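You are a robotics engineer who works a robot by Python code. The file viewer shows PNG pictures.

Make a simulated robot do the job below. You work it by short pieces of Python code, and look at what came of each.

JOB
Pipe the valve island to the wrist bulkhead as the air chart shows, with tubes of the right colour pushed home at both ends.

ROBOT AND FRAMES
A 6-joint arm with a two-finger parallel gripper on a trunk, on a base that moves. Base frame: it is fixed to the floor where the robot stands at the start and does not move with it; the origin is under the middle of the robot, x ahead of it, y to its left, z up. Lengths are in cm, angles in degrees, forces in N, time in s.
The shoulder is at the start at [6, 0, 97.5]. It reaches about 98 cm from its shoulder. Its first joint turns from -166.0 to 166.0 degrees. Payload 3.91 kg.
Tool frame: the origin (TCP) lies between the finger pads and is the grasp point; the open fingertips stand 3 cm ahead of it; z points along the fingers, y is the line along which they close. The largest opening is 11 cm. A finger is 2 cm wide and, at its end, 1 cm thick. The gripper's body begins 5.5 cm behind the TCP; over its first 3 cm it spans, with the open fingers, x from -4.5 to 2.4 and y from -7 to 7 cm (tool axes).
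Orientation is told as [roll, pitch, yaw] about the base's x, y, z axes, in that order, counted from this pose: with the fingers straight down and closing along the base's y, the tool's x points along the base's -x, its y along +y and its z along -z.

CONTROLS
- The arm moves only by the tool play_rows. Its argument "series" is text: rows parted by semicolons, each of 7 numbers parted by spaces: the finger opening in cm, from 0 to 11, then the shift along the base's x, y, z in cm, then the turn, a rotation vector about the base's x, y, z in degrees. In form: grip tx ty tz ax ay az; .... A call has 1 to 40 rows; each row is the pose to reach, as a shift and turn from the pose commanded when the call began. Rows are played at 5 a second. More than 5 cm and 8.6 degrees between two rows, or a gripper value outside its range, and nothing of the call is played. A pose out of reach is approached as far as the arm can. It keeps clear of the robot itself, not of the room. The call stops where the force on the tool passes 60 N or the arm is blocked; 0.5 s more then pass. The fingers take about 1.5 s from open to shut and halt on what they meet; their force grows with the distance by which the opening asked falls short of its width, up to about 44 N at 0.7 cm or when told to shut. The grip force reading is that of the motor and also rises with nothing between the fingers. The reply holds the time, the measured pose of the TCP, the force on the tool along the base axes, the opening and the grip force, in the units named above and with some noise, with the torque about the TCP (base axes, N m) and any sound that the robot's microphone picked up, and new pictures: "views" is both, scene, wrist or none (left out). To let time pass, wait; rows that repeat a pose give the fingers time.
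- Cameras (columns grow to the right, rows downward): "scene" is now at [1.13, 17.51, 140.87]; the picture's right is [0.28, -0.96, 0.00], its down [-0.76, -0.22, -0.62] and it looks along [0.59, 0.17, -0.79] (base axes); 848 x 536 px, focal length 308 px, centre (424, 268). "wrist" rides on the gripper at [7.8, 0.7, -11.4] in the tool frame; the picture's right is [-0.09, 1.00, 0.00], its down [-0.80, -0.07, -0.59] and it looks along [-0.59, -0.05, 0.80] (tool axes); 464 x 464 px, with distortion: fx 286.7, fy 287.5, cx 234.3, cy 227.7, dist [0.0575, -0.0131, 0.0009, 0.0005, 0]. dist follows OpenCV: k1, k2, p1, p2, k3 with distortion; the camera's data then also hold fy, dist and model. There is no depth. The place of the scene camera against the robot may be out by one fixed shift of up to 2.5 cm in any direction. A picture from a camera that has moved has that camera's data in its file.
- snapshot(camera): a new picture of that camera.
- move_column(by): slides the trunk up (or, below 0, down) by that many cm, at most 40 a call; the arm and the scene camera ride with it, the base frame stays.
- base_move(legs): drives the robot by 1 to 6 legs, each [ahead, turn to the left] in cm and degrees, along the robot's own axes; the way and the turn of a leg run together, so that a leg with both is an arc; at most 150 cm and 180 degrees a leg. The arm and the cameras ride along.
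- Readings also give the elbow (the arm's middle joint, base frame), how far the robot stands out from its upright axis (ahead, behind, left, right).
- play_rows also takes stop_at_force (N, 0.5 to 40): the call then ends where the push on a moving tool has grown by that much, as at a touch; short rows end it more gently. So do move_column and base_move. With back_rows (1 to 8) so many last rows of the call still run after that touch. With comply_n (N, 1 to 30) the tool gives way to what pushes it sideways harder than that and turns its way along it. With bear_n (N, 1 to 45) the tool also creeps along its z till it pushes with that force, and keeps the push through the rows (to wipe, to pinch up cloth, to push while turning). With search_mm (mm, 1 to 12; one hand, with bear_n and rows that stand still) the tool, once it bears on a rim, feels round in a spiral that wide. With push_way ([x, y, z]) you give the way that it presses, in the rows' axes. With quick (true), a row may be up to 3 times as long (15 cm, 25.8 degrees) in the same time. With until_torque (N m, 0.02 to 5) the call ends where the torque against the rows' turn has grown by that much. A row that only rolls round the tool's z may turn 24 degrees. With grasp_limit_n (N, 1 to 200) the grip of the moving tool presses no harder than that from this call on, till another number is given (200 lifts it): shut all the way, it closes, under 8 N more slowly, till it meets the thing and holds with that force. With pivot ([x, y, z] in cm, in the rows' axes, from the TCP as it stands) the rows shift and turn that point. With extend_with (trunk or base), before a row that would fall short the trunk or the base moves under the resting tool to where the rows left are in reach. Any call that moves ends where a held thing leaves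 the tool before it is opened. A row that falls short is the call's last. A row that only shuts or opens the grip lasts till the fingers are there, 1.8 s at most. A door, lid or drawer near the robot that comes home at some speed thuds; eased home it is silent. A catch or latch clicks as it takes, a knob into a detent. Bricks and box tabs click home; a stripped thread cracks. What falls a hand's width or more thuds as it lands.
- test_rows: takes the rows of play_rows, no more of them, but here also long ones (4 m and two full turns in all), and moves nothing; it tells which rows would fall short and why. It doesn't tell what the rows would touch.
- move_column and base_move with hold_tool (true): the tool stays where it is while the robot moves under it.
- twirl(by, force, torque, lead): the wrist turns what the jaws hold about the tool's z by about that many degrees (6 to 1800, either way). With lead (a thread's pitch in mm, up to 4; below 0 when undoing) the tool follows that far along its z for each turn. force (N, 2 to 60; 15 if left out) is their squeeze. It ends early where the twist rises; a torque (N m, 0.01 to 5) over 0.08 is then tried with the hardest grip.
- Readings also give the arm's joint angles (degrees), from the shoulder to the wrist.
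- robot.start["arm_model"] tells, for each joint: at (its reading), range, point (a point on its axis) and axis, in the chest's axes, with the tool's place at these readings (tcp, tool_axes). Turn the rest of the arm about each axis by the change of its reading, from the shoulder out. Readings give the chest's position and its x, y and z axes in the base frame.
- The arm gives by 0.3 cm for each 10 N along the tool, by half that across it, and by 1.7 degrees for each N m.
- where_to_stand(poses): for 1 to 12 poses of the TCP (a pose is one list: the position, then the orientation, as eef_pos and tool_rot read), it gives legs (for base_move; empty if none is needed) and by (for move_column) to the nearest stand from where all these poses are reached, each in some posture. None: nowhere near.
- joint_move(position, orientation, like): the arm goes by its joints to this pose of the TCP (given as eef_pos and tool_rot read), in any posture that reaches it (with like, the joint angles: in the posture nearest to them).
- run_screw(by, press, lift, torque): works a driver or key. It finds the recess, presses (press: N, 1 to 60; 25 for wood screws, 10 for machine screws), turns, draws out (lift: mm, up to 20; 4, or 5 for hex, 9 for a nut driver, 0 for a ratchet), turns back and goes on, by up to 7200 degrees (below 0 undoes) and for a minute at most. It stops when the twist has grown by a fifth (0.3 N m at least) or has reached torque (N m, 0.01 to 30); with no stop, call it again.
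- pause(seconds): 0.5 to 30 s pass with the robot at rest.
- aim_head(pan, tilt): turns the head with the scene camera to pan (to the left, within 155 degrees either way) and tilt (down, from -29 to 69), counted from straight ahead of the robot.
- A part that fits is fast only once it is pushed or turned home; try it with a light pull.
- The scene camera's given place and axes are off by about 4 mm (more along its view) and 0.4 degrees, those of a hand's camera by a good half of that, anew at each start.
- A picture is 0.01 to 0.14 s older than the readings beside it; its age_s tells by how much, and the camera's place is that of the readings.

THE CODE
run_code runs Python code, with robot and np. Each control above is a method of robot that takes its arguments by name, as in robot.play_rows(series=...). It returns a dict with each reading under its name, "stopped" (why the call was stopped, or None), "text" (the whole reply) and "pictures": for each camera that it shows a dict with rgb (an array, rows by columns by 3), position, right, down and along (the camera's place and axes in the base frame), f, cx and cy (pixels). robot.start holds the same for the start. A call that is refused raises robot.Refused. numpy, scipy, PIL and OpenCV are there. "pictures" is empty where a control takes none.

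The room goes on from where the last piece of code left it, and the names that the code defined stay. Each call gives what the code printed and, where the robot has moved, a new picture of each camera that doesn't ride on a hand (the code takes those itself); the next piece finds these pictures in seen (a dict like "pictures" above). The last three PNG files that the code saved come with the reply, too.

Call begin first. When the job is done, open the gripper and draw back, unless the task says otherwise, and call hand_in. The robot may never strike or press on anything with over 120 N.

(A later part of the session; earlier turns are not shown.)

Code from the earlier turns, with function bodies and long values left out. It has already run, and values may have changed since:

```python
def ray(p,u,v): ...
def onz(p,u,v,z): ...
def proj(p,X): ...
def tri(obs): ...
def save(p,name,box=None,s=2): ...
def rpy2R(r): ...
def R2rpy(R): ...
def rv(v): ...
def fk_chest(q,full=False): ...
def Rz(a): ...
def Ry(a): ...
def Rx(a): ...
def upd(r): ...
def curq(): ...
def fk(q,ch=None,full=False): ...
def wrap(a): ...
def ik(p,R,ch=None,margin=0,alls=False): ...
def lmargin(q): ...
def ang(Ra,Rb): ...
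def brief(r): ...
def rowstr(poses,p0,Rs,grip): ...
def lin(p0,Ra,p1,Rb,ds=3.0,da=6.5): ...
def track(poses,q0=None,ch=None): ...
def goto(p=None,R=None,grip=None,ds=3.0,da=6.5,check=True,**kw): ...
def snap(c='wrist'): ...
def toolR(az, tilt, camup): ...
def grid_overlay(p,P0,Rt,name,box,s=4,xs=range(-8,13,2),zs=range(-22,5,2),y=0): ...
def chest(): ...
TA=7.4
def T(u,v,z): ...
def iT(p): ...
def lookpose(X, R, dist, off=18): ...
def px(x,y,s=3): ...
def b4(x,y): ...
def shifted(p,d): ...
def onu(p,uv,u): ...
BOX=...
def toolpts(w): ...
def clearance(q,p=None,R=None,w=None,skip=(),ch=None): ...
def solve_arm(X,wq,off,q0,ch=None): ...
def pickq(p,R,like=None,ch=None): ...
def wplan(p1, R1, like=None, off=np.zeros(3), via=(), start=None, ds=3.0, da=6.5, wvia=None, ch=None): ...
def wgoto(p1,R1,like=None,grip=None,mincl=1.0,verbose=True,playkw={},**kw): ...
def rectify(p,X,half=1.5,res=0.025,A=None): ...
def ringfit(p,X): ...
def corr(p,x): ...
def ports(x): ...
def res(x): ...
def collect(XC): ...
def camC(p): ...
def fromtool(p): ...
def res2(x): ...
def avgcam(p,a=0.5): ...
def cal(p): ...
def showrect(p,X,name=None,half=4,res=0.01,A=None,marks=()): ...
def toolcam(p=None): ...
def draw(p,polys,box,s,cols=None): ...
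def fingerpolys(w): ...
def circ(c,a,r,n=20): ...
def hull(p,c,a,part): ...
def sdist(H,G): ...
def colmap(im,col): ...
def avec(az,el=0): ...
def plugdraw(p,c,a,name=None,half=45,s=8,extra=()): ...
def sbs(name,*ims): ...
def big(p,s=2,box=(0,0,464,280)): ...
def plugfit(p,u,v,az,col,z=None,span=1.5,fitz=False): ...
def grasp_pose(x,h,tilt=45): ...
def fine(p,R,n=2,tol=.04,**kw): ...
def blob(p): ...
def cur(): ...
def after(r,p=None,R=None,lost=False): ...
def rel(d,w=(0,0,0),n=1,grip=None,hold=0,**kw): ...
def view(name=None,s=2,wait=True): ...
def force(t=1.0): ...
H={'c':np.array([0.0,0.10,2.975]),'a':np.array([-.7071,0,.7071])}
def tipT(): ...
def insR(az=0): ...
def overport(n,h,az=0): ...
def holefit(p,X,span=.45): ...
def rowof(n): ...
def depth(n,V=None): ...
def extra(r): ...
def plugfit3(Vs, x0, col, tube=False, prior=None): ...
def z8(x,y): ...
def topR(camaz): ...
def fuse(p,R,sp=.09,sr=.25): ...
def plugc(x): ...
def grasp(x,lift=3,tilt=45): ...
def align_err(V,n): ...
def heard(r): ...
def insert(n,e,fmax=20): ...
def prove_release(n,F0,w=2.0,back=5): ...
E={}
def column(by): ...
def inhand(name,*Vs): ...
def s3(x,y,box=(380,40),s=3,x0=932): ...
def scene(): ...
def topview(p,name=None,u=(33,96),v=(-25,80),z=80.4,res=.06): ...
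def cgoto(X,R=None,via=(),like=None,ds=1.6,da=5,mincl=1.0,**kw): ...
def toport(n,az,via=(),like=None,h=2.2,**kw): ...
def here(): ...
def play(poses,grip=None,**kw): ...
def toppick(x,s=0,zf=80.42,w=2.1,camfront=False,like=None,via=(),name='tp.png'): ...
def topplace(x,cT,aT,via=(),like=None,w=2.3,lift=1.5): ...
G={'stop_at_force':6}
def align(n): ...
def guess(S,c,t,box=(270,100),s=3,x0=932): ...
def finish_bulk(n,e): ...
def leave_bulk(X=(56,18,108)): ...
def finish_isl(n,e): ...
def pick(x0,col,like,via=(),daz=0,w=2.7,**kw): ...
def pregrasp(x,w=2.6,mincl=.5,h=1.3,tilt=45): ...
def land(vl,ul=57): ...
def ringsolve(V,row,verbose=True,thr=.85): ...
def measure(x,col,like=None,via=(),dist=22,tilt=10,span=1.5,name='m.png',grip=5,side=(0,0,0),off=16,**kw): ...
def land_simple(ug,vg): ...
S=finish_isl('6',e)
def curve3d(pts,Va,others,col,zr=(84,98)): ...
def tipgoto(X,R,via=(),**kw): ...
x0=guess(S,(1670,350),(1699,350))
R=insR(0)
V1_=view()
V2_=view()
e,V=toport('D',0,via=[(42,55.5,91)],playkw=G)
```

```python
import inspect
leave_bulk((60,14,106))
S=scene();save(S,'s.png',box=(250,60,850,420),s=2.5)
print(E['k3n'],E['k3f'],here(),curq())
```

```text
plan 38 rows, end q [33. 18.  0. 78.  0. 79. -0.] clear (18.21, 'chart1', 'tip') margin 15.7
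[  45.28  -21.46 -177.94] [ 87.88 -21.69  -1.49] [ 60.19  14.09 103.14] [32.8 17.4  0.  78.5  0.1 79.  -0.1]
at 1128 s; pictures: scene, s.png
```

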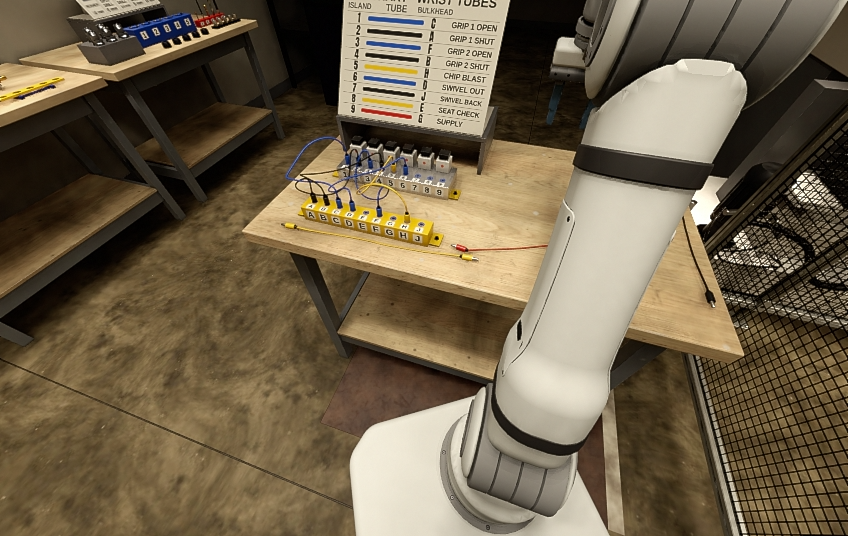

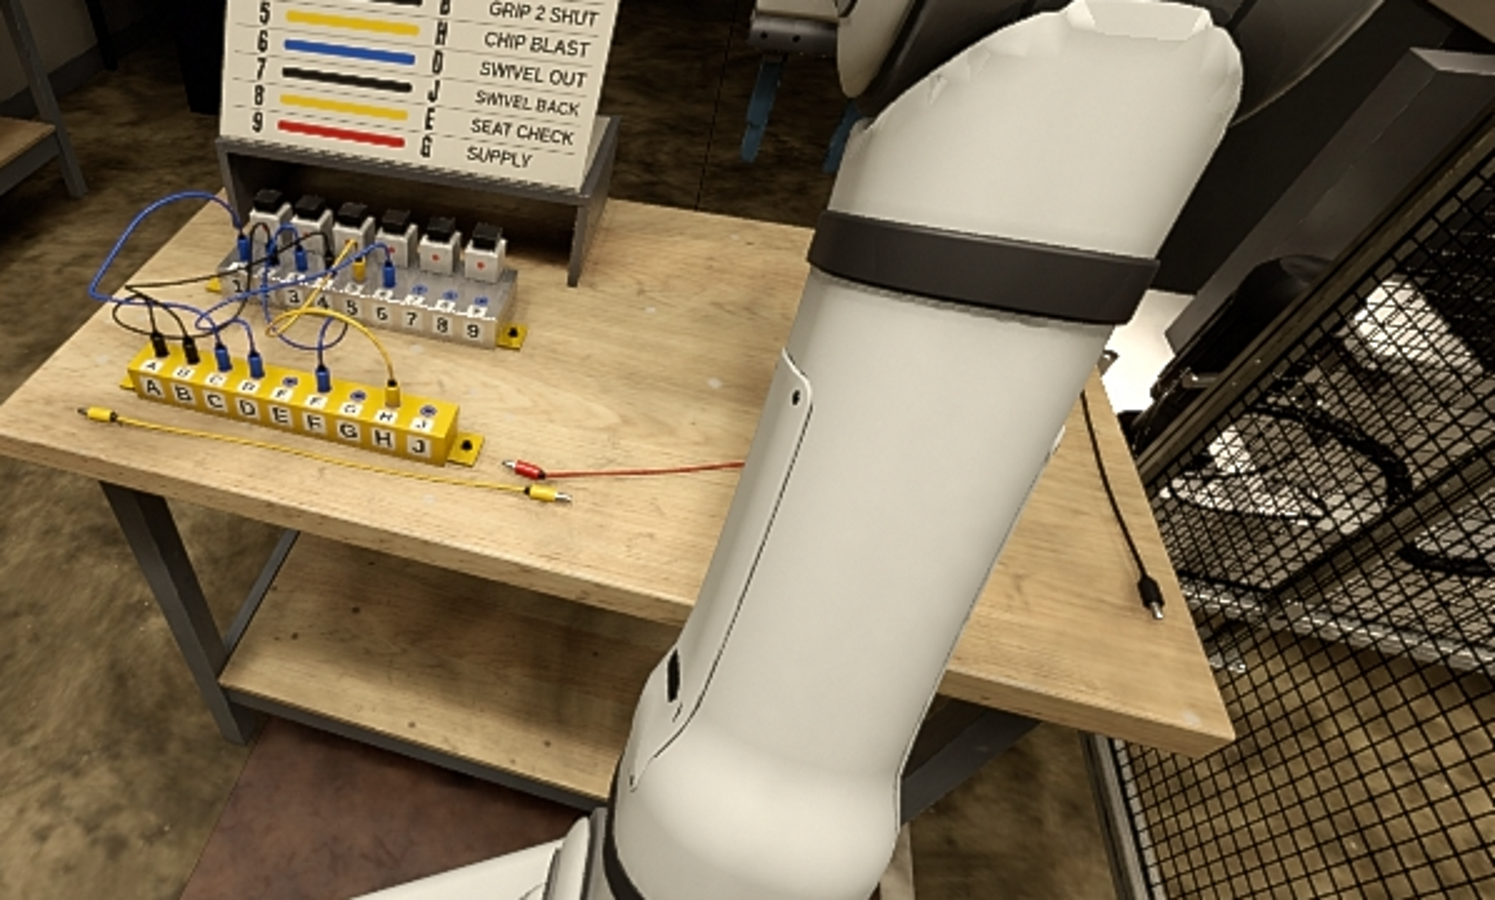

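```python
R=toolR(TA,5,False)
wgoto(T(48,-2,112),R,like=[0,0,0,0,0,70,0],grip=5)
V=view();save(V,'w.png',s=2)
topview(V,'t.png',u=(33,96),v=(-26,40),z=80.5,res=.07)
for x in [E['k3n'],E['k3f']]:
    p,R=grasp_pose(x,0)
    print(x,[q.round(0) for q in ik(p,R,None,margin=2)])
    for tilt in (10,25,35):
        R=toolR(TA+x[2],tilt,False);p=lookpose(plugc(x),R,22,off=16);print(tilt,[q.round(0) for q in ik(p,R,None,margin=2)])
print(BOX)
```

```text
plan 7 rows, end q [ 54.   4.   0.  86.   2.  85. -22.] clear (21.15, 'chart1', 'tip') margin 30.3
[  45.28  -21.46 -177.94] [array([ 64.,  49.,   0.,  72., -23.,  98., 151.]), array([ 64.,  49.,   0.,  72., 157., -98., -29.])]
10 [array([ 71.,  28.,   0.,  88.,  -7.,  72., 142.])]
25 [array([ 67.,  38.,   0.,  75., -14.,  88., 147.])]
35 [array([ 64.,  45.,   0.,  67., -19.,  98., 149.]), array([ 64.,  45.,   0.,  67., 161., -98., -31.])]
[ 87.88 -21.69  -1.49] [array([ 61.,  66.,   0.,  38.,  31.,  39., -44.]), array([  61.,   66.,    0.,   38., -149.,  -39.,  136.])]
10 []
25 []
35 [array([ 61.,  63.,   0.,  32.,  18.,  55., -33.]), array([  61.,   63.,    0.,   32., -162.,  -55.,  147.])]
{'table': ([33, -24.5, 76], [95.6, 80, 80]), 'bulk': ([40.8, 35.9, 80], [47.1, 68.3, 84]), 'isl': ([59.9, 35.9, 80], [72.5, 68.3, 84]), 'valves': ([65.8, 37.3, 84], [71, 66.8, 89.2]), 'stand': ([74, 30, 80], [95, 74, 91]), 'chart1': ([75, 29, 91], [90, 75, 100]), 'chart2': ([78.5, 29, 100], [92, 75, 109]), 'chart3': ([82, 29, 109], [92, 75, 120])}
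at 1131 s; pictures: scene, w.png, t.png
```

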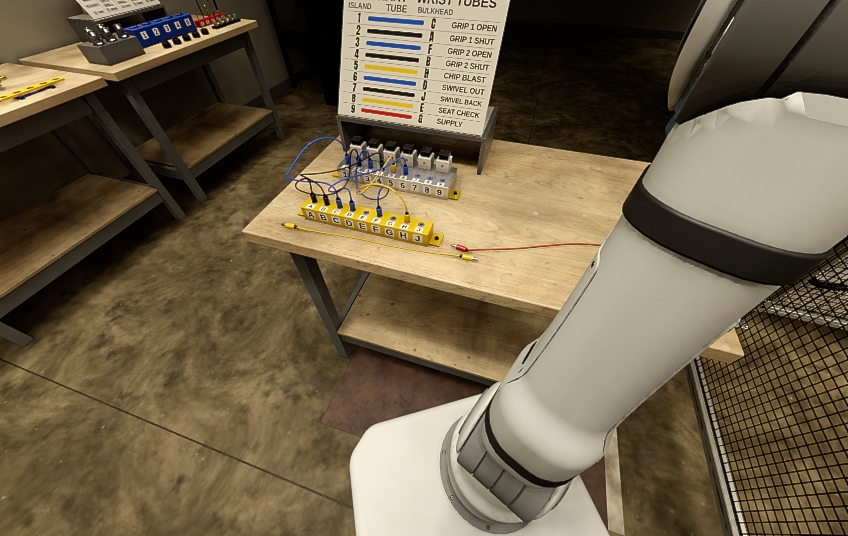

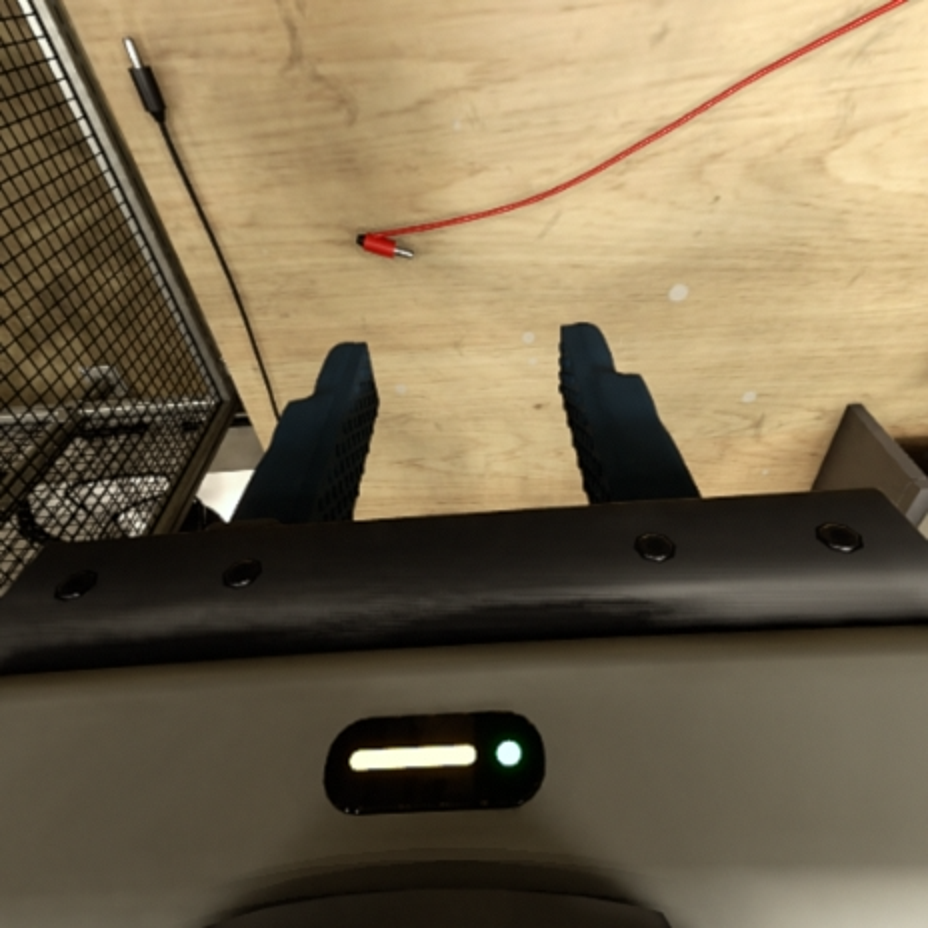

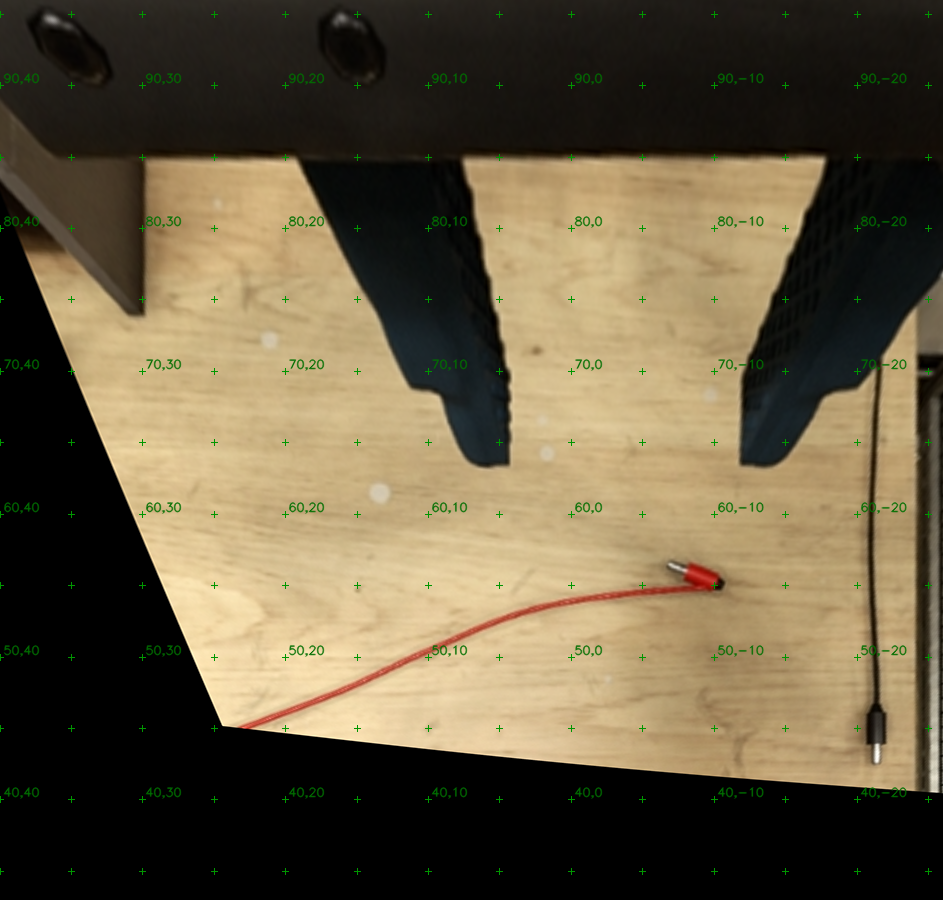

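```python
S=scene()
for px in [(697,335),(720,420),(748,530),(690,380)]:
    print(px,[iT(onz(S,*px,z)).round(1) for z in (0,8,15)])
for px in [(847,100),(760,215),(700,300)]:
    print(px,[iT(onz(S,*px,z)).round(1) for z in (0,40,80)])
print(toolpts(2.7))
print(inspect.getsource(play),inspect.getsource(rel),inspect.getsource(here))
```

```text
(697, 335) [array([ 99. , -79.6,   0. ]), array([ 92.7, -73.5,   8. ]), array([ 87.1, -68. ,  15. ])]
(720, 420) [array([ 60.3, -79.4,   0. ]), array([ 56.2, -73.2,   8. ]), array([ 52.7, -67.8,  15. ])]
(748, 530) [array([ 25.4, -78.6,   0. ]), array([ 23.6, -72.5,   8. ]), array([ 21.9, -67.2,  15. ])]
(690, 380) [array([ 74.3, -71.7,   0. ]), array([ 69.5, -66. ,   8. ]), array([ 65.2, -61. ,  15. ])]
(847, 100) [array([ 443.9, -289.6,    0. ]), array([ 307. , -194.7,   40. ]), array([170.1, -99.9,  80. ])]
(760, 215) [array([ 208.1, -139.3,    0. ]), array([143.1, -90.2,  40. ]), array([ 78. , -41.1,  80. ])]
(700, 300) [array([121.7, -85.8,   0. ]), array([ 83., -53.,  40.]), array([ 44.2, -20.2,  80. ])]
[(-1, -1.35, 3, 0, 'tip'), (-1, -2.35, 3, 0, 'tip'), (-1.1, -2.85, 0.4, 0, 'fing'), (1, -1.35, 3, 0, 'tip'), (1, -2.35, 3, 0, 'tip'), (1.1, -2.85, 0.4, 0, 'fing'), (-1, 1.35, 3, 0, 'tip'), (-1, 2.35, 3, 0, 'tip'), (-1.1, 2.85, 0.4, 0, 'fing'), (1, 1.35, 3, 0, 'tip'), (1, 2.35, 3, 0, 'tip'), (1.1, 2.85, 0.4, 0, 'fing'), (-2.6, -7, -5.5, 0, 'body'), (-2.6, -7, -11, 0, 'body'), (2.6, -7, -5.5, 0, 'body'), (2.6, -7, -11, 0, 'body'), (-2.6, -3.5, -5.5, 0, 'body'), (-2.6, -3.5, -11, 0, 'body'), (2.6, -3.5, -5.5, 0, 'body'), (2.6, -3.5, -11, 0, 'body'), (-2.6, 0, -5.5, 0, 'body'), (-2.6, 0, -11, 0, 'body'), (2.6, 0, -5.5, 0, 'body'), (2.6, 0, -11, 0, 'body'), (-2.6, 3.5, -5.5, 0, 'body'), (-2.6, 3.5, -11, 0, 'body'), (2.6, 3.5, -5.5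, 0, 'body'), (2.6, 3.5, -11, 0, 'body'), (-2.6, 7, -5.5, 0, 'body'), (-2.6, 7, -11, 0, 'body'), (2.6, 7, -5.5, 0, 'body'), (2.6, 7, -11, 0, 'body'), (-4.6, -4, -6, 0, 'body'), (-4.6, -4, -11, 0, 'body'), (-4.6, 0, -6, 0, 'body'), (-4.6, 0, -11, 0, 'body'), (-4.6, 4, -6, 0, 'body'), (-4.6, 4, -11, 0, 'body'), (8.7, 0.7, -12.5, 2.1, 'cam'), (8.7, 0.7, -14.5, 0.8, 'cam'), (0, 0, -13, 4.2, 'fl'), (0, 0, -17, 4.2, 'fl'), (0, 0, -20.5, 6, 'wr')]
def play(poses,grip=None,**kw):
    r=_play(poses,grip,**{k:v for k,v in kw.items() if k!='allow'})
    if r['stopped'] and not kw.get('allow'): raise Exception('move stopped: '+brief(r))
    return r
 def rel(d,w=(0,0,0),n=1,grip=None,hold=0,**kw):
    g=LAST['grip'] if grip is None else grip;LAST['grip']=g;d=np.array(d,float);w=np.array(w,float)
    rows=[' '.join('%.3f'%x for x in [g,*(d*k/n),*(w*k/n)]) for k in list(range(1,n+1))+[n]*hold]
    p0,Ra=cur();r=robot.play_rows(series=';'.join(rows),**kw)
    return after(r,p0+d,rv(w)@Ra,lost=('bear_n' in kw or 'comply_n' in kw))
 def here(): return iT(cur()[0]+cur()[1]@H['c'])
at 1131 s; pictures: none, as the robot has not moved
```

```python
pick(E['k3n'],'black',[0,0,0,0,-15,85,148],via=[T(54,-12,106)])
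print(curq(),here())
```

```text
plan 32 rows, end q [ 71.  28.   0.  88.  -7.  72. 142.] clear (6.61, 'table', 'tip') margin 29.7
fit [  45.14  -21.28 -181.61] 0.91
(3.42, 'table', 'cam')
plan 6 rows, end q [ 65.  48.   0.  70. -22. 101. 153.] clear (1.3, 'table', 'tip') margin 14.1
touch at 0.05 F 1.1
width 1.13 gf 43.8 F [0.32, -0.7, 0.97]
in hand [0.05 0.1  2.92] [-0.71  0.    0.71] s 0.61
width 1.13 ['stops so far: 1, the hardest at 64 N']
[ 65.3  47.4   0.   69.4 -21.7 102.8 152. ] [ 45.14 -21.32  83.83]
at 1147 s; pictures: scene, m.png, p.png, i.png
```

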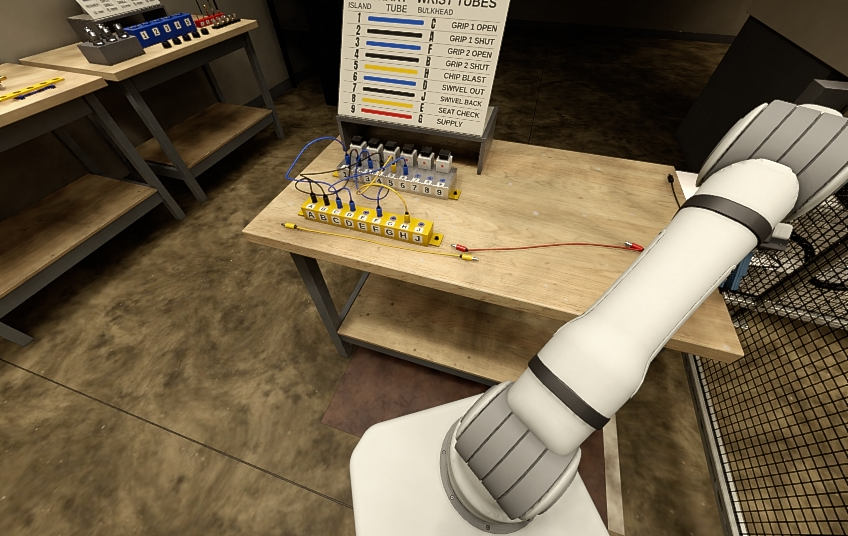

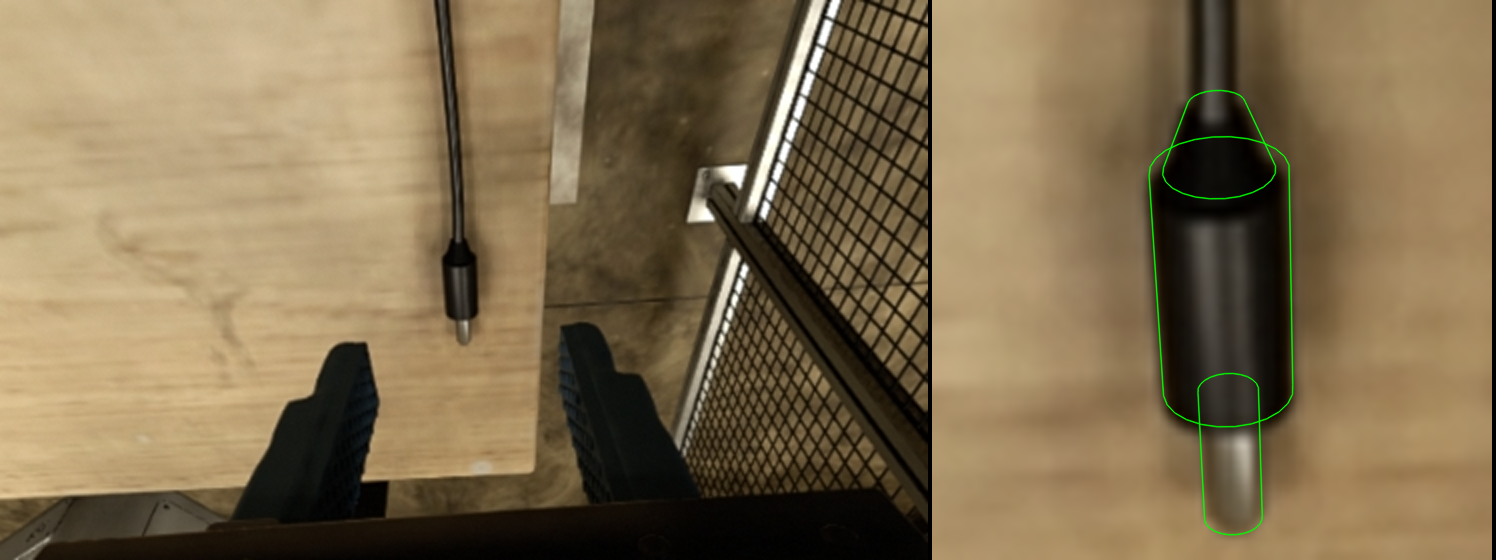

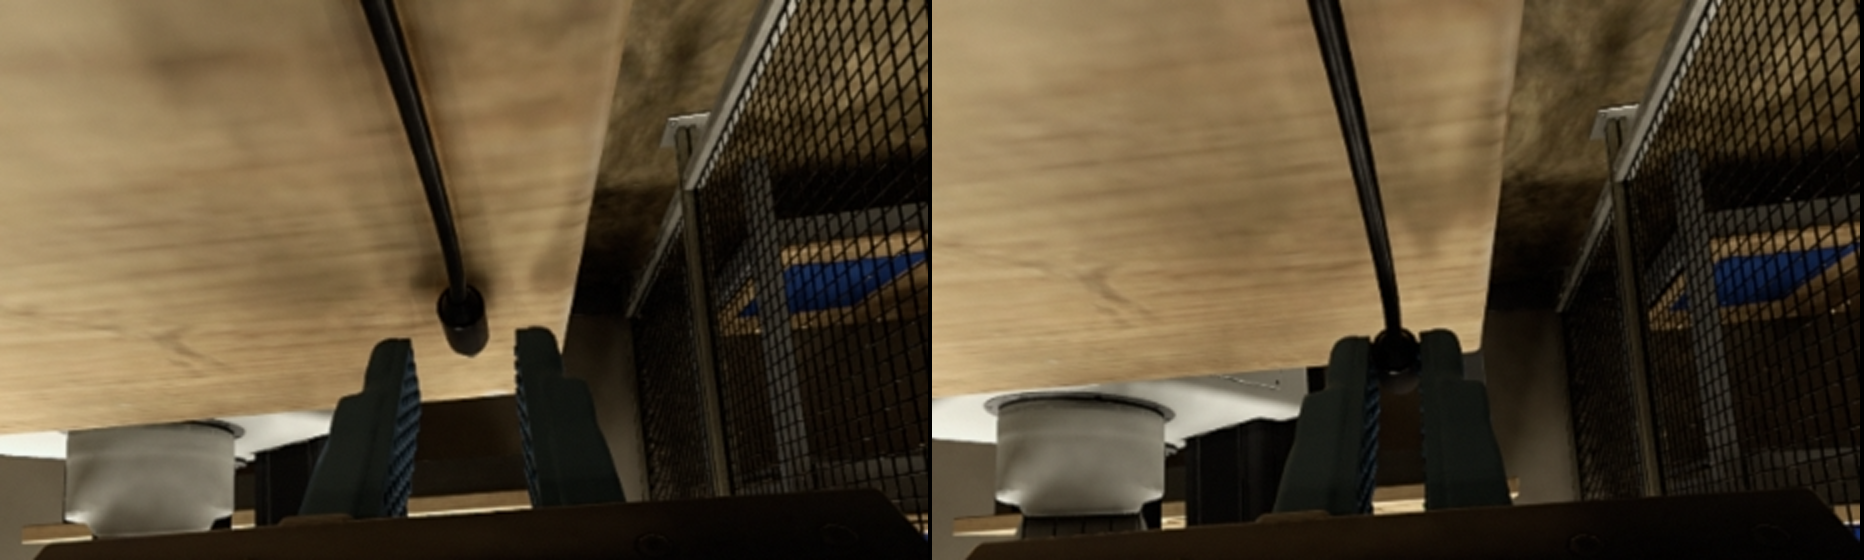

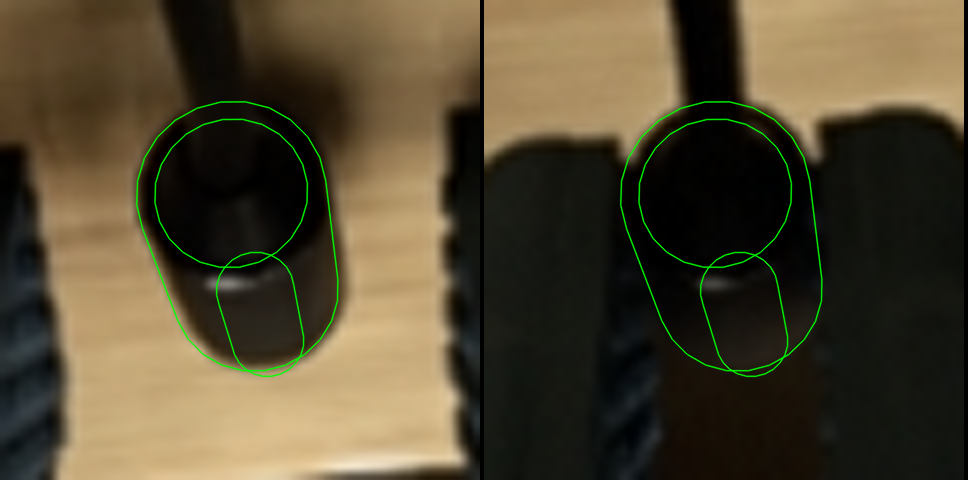

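```python
r=cgoto((59,7,120.5),insR(55),via=[(46.5,-16,91),(51,-9,101),(56,-2,112)],like=[0,0,0,0,50,60,110],ds=1.6,mincl=1.5,playkw=G)
upd(robot.pause(seconds=2));V=view();S=scene()
save(V,'w.png',s=2);save(S,'s.png',box=(350,0,800,330),s=3);print(brief(r))
```

```text
plan 32 rows, end q [ 58.  13.   0.  68.  44.  89. 103.] clear (4.31, 'table', 'tip') margin 12.6
t=1166.5 p=[56.36, 12.75, 122.41] rot=[0.5, 45.3, -117.4] F=[-0.6, 0.1, -1.2] mF=None T=[-0.05, 0.02, 0.01] w=1.13 gf=44.2 q=[57.8, 12.4, 0.0, 69.2, 44.3, 88.8, 102.7] stop=None
at 1169 s; pictures: scene, w.png, s.png
```

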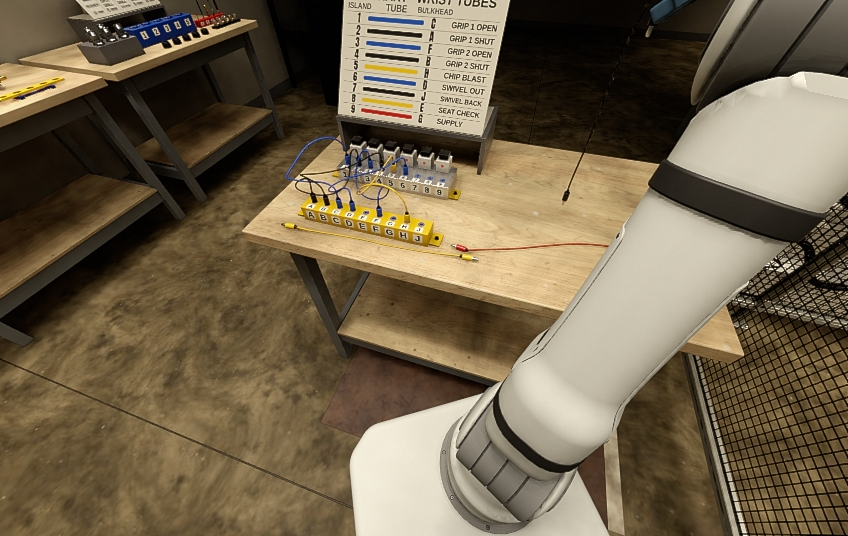

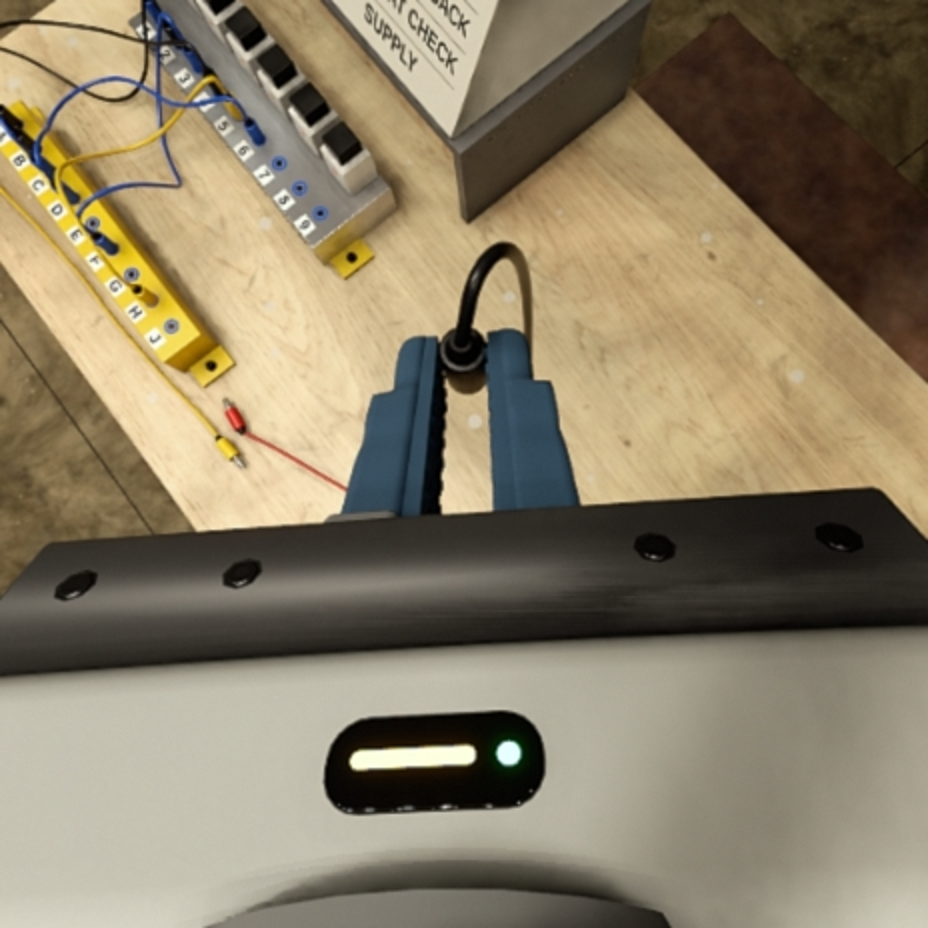

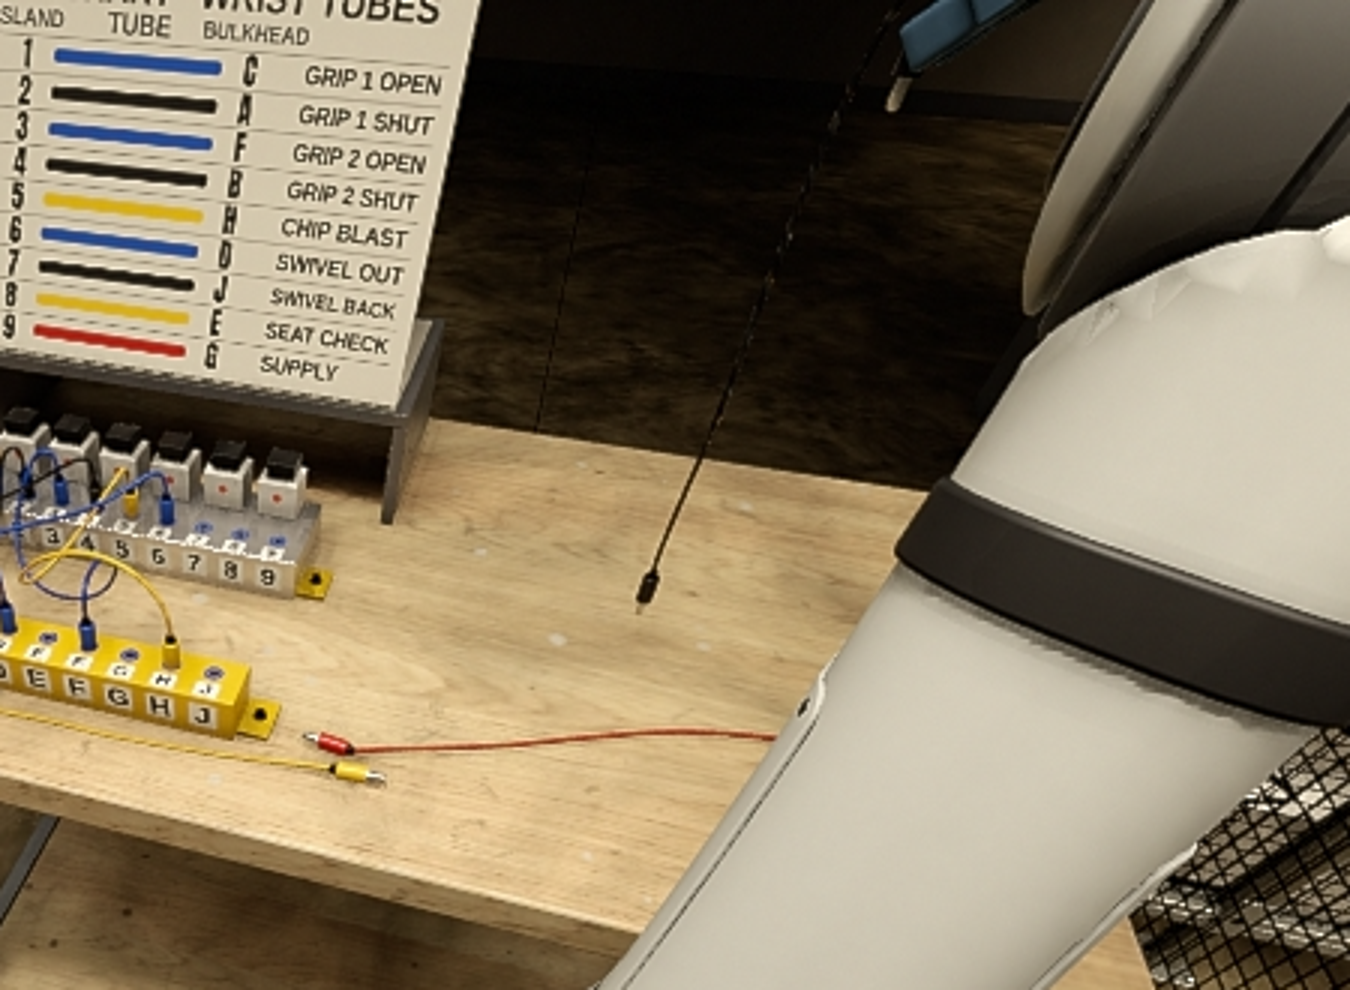

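```python
def rollR(az,a): return rv(avec(az)*a)@insR(az)
for a in (-30,-45,-60):
    R=rollR(55,a);p=T(60,5,122)-R@H['c'];print(a,[q.round(0) for q in ik(p,R,None,margin=2)], iT(R@H['a']).round(2))
cgoto((60,5,122),rollR(55,-55),ds=1.5,da=4);upd(robot.pause(seconds=1.5));V1_=view();S1=scene()
cgoto((60,7,120.5),insR(55),ds=1.5,da=4);upd(robot.pause(seconds=1.5));V2_=view()
sbs('w.png',big(V1_),big(V2_))
```

```text
-30 [array([58.,  3.,  0., 82., 44., 66., 79.]), array([  58.,    3.,    0.,   82., -136.,  -66., -101.])] [ 0.41 -0.29 -0.87]
-45 [array([57., -3.,  0., 92., 50., 52., 63.]), array([  57.,   -3.,    0.,   92., -130.,  -52., -117.])] [ 0.58 -0.41 -0.71]
-60 [array([ 56.,  -7.,   0., 102.,  63.,  40.,  40.]), array([  56.,   -7.,    0.,  102., -117.,  -40., -140.])] [ 0.71 -0.5  -0.5 ]
plan 15 rows, end q [56. -5.  0. 99. 58. 43. 49.] clear (21.19, 'table', 'arm') margin 29.0
plan 15 rows, end q [ 57.  14.   0.  66.  44.  89. 104.] clear (21.2, 'table', 'arm') margin 25.6
at 1180 s; pictures: scene, w.png
```

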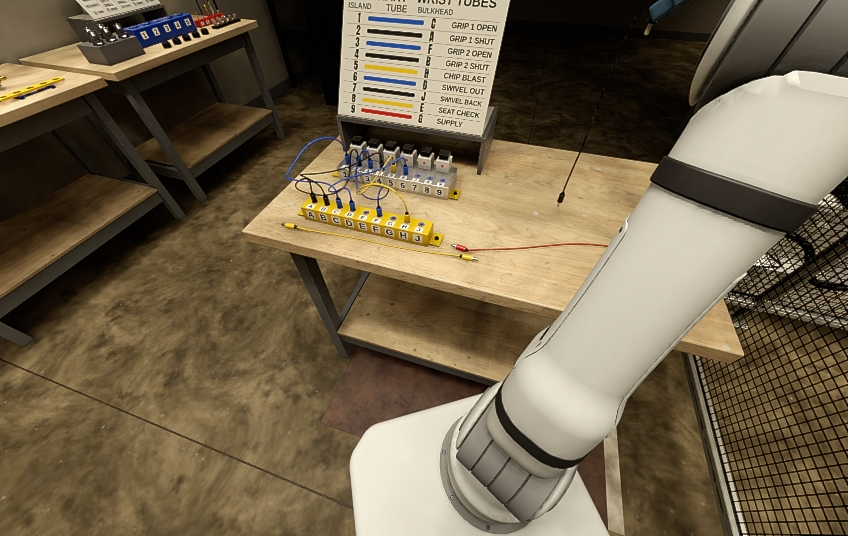

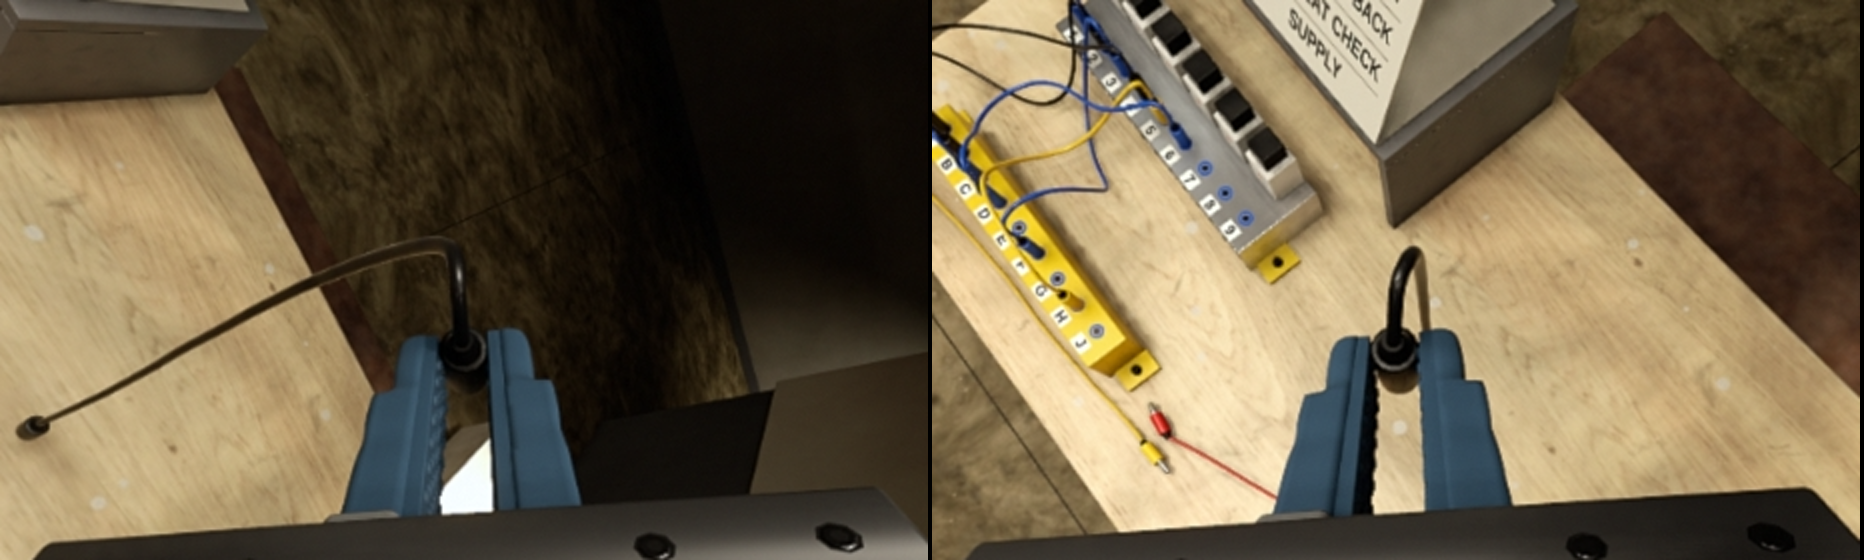

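```python
for X,R in [((57,7,120),rollR(88,-25)),((60,19,112.5),rollR(110,-25)),((60,27,107),rollR(115,-15)),((58,33,100.5),insR(55))]:
    p=T(*X)-R@H['c'];print(X,[q.round(0) for q in ik(p,R,None,margin=2)])
cgoto((58,7,119.5),rollR(88,-25),like=[0,0,0,0,45,100,85],ds=1.4,da=4);upd(robot.pause(seconds=2))
cgoto((61,19,112.5),rollR(110,-25),via=[(58.5,7.5,116.5),(59.5,11,114.5)],like=[0,0,0,0,45,100,75],ds=1,da=4)
V1_=view();S1=scene()
sbs('w.png',big(V1_),big(S1,3,(350,60,700,290)))
```

```text
(57, 7, 120) [array([61., 14.,  0., 70., 50., 96., 59.]), array([  61.,   14.,    0.,   70., -130.,  -96., -121.])]
(60, 19, 112.5) [array([46., 21.,  0., 71., 49., 97., 48.]), array([  46.,   21.,    0.,   71., -131.,  -97., -132.])]
(60, 27, 107) [array([37., 25.,  0., 72., 45., 95., 54.]), array([  37.,   25.,    0.,   72., -135.,  -95., -126.])]
(58, 33, 100.5) [array([ 26.,   6.,   0., 108.,  50.,  44., 102.]), array([  26.,    6.,    0.,  108., -130.,  -44.,  -78.])]
plan 11 rows, end q [60. 15.  0. 69. 50. 96. 59.] clear (21.19, 'table', 'arm') margin 19.4
plan 16 rows, end q [46. 23.  0. 69. 49. 97. 48.] clear (19.41, 'chart2', 'tip') margin 18.1
at 1190 s; pictures: scene, w.png
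```

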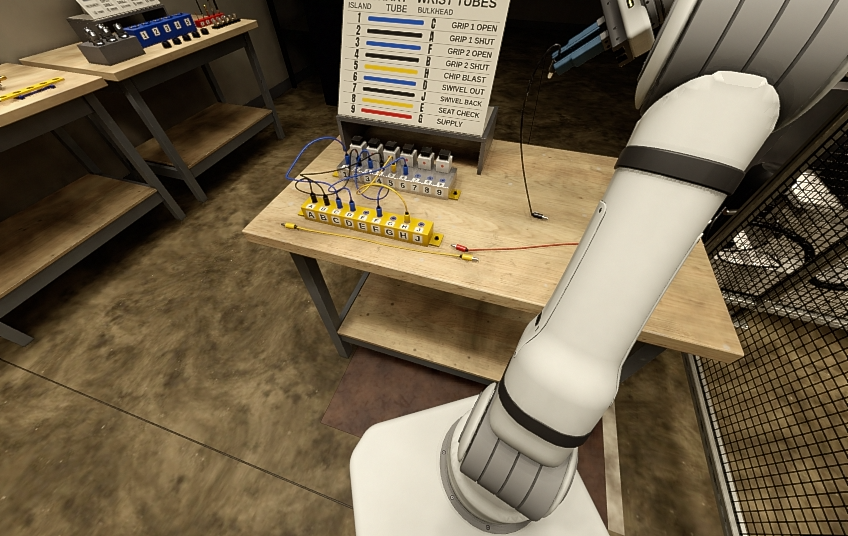

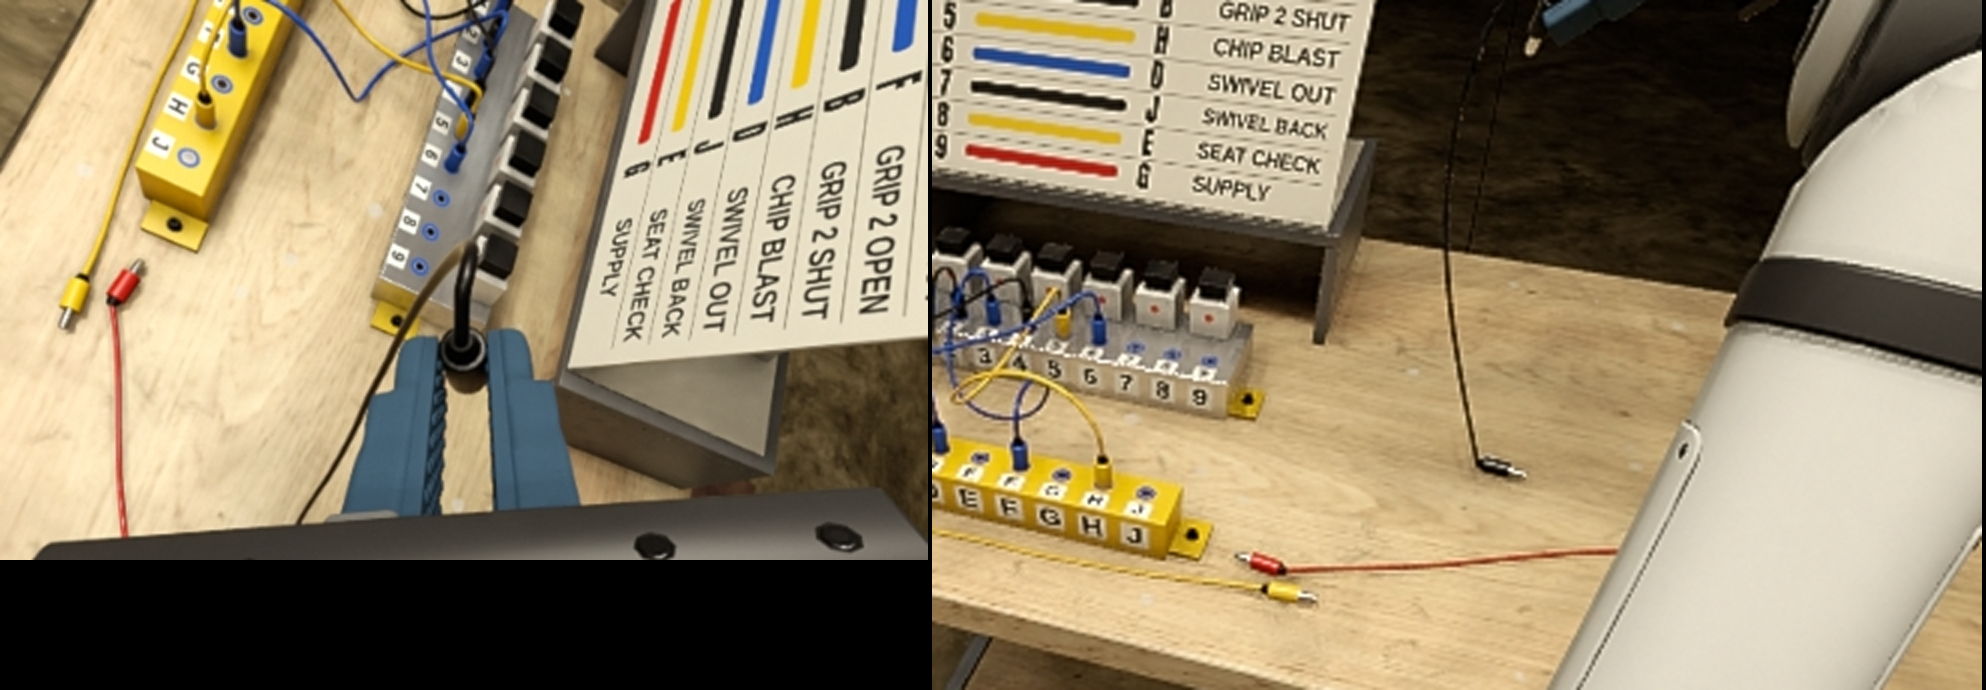

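```python
cgoto((61.5,27,107),rollR(115,-25),ds=1.3);V1_=view()
cgoto((60,32.5,101),rollR(90,-15),like=[0,0,0,0,50,60,80],ds=1.3,da=4);V2_=view()
cgoto((59,34,99.5),insR(55),like=[0,0,0,0,50,40,110],ds=1.3,da=4);V3_=view();S3=scene()
sbs('w.png',big(V1_),big(V2_));sbs('w2.png',big(V3_),big(S3,3,(270,100,600,290)))
```

```text
plan 8 rows, end q [38. 24.  0. 75. 50. 89. 45.] clear (12.83, 'chart2', 'body') margin 19.1
plan 7 rows, end q [31. 16.  0. 96. 51. 64. 64.] clear (12.33, 'chart1', 'body') margin 29.2
plan 10 rows, end q [ 24.   8.   0. 107.  50.  42. 101.] clear (12.29, 'valves', 'tip') margin 39.7
at 1198 s; pictures: scene, w.png, w2.png
```

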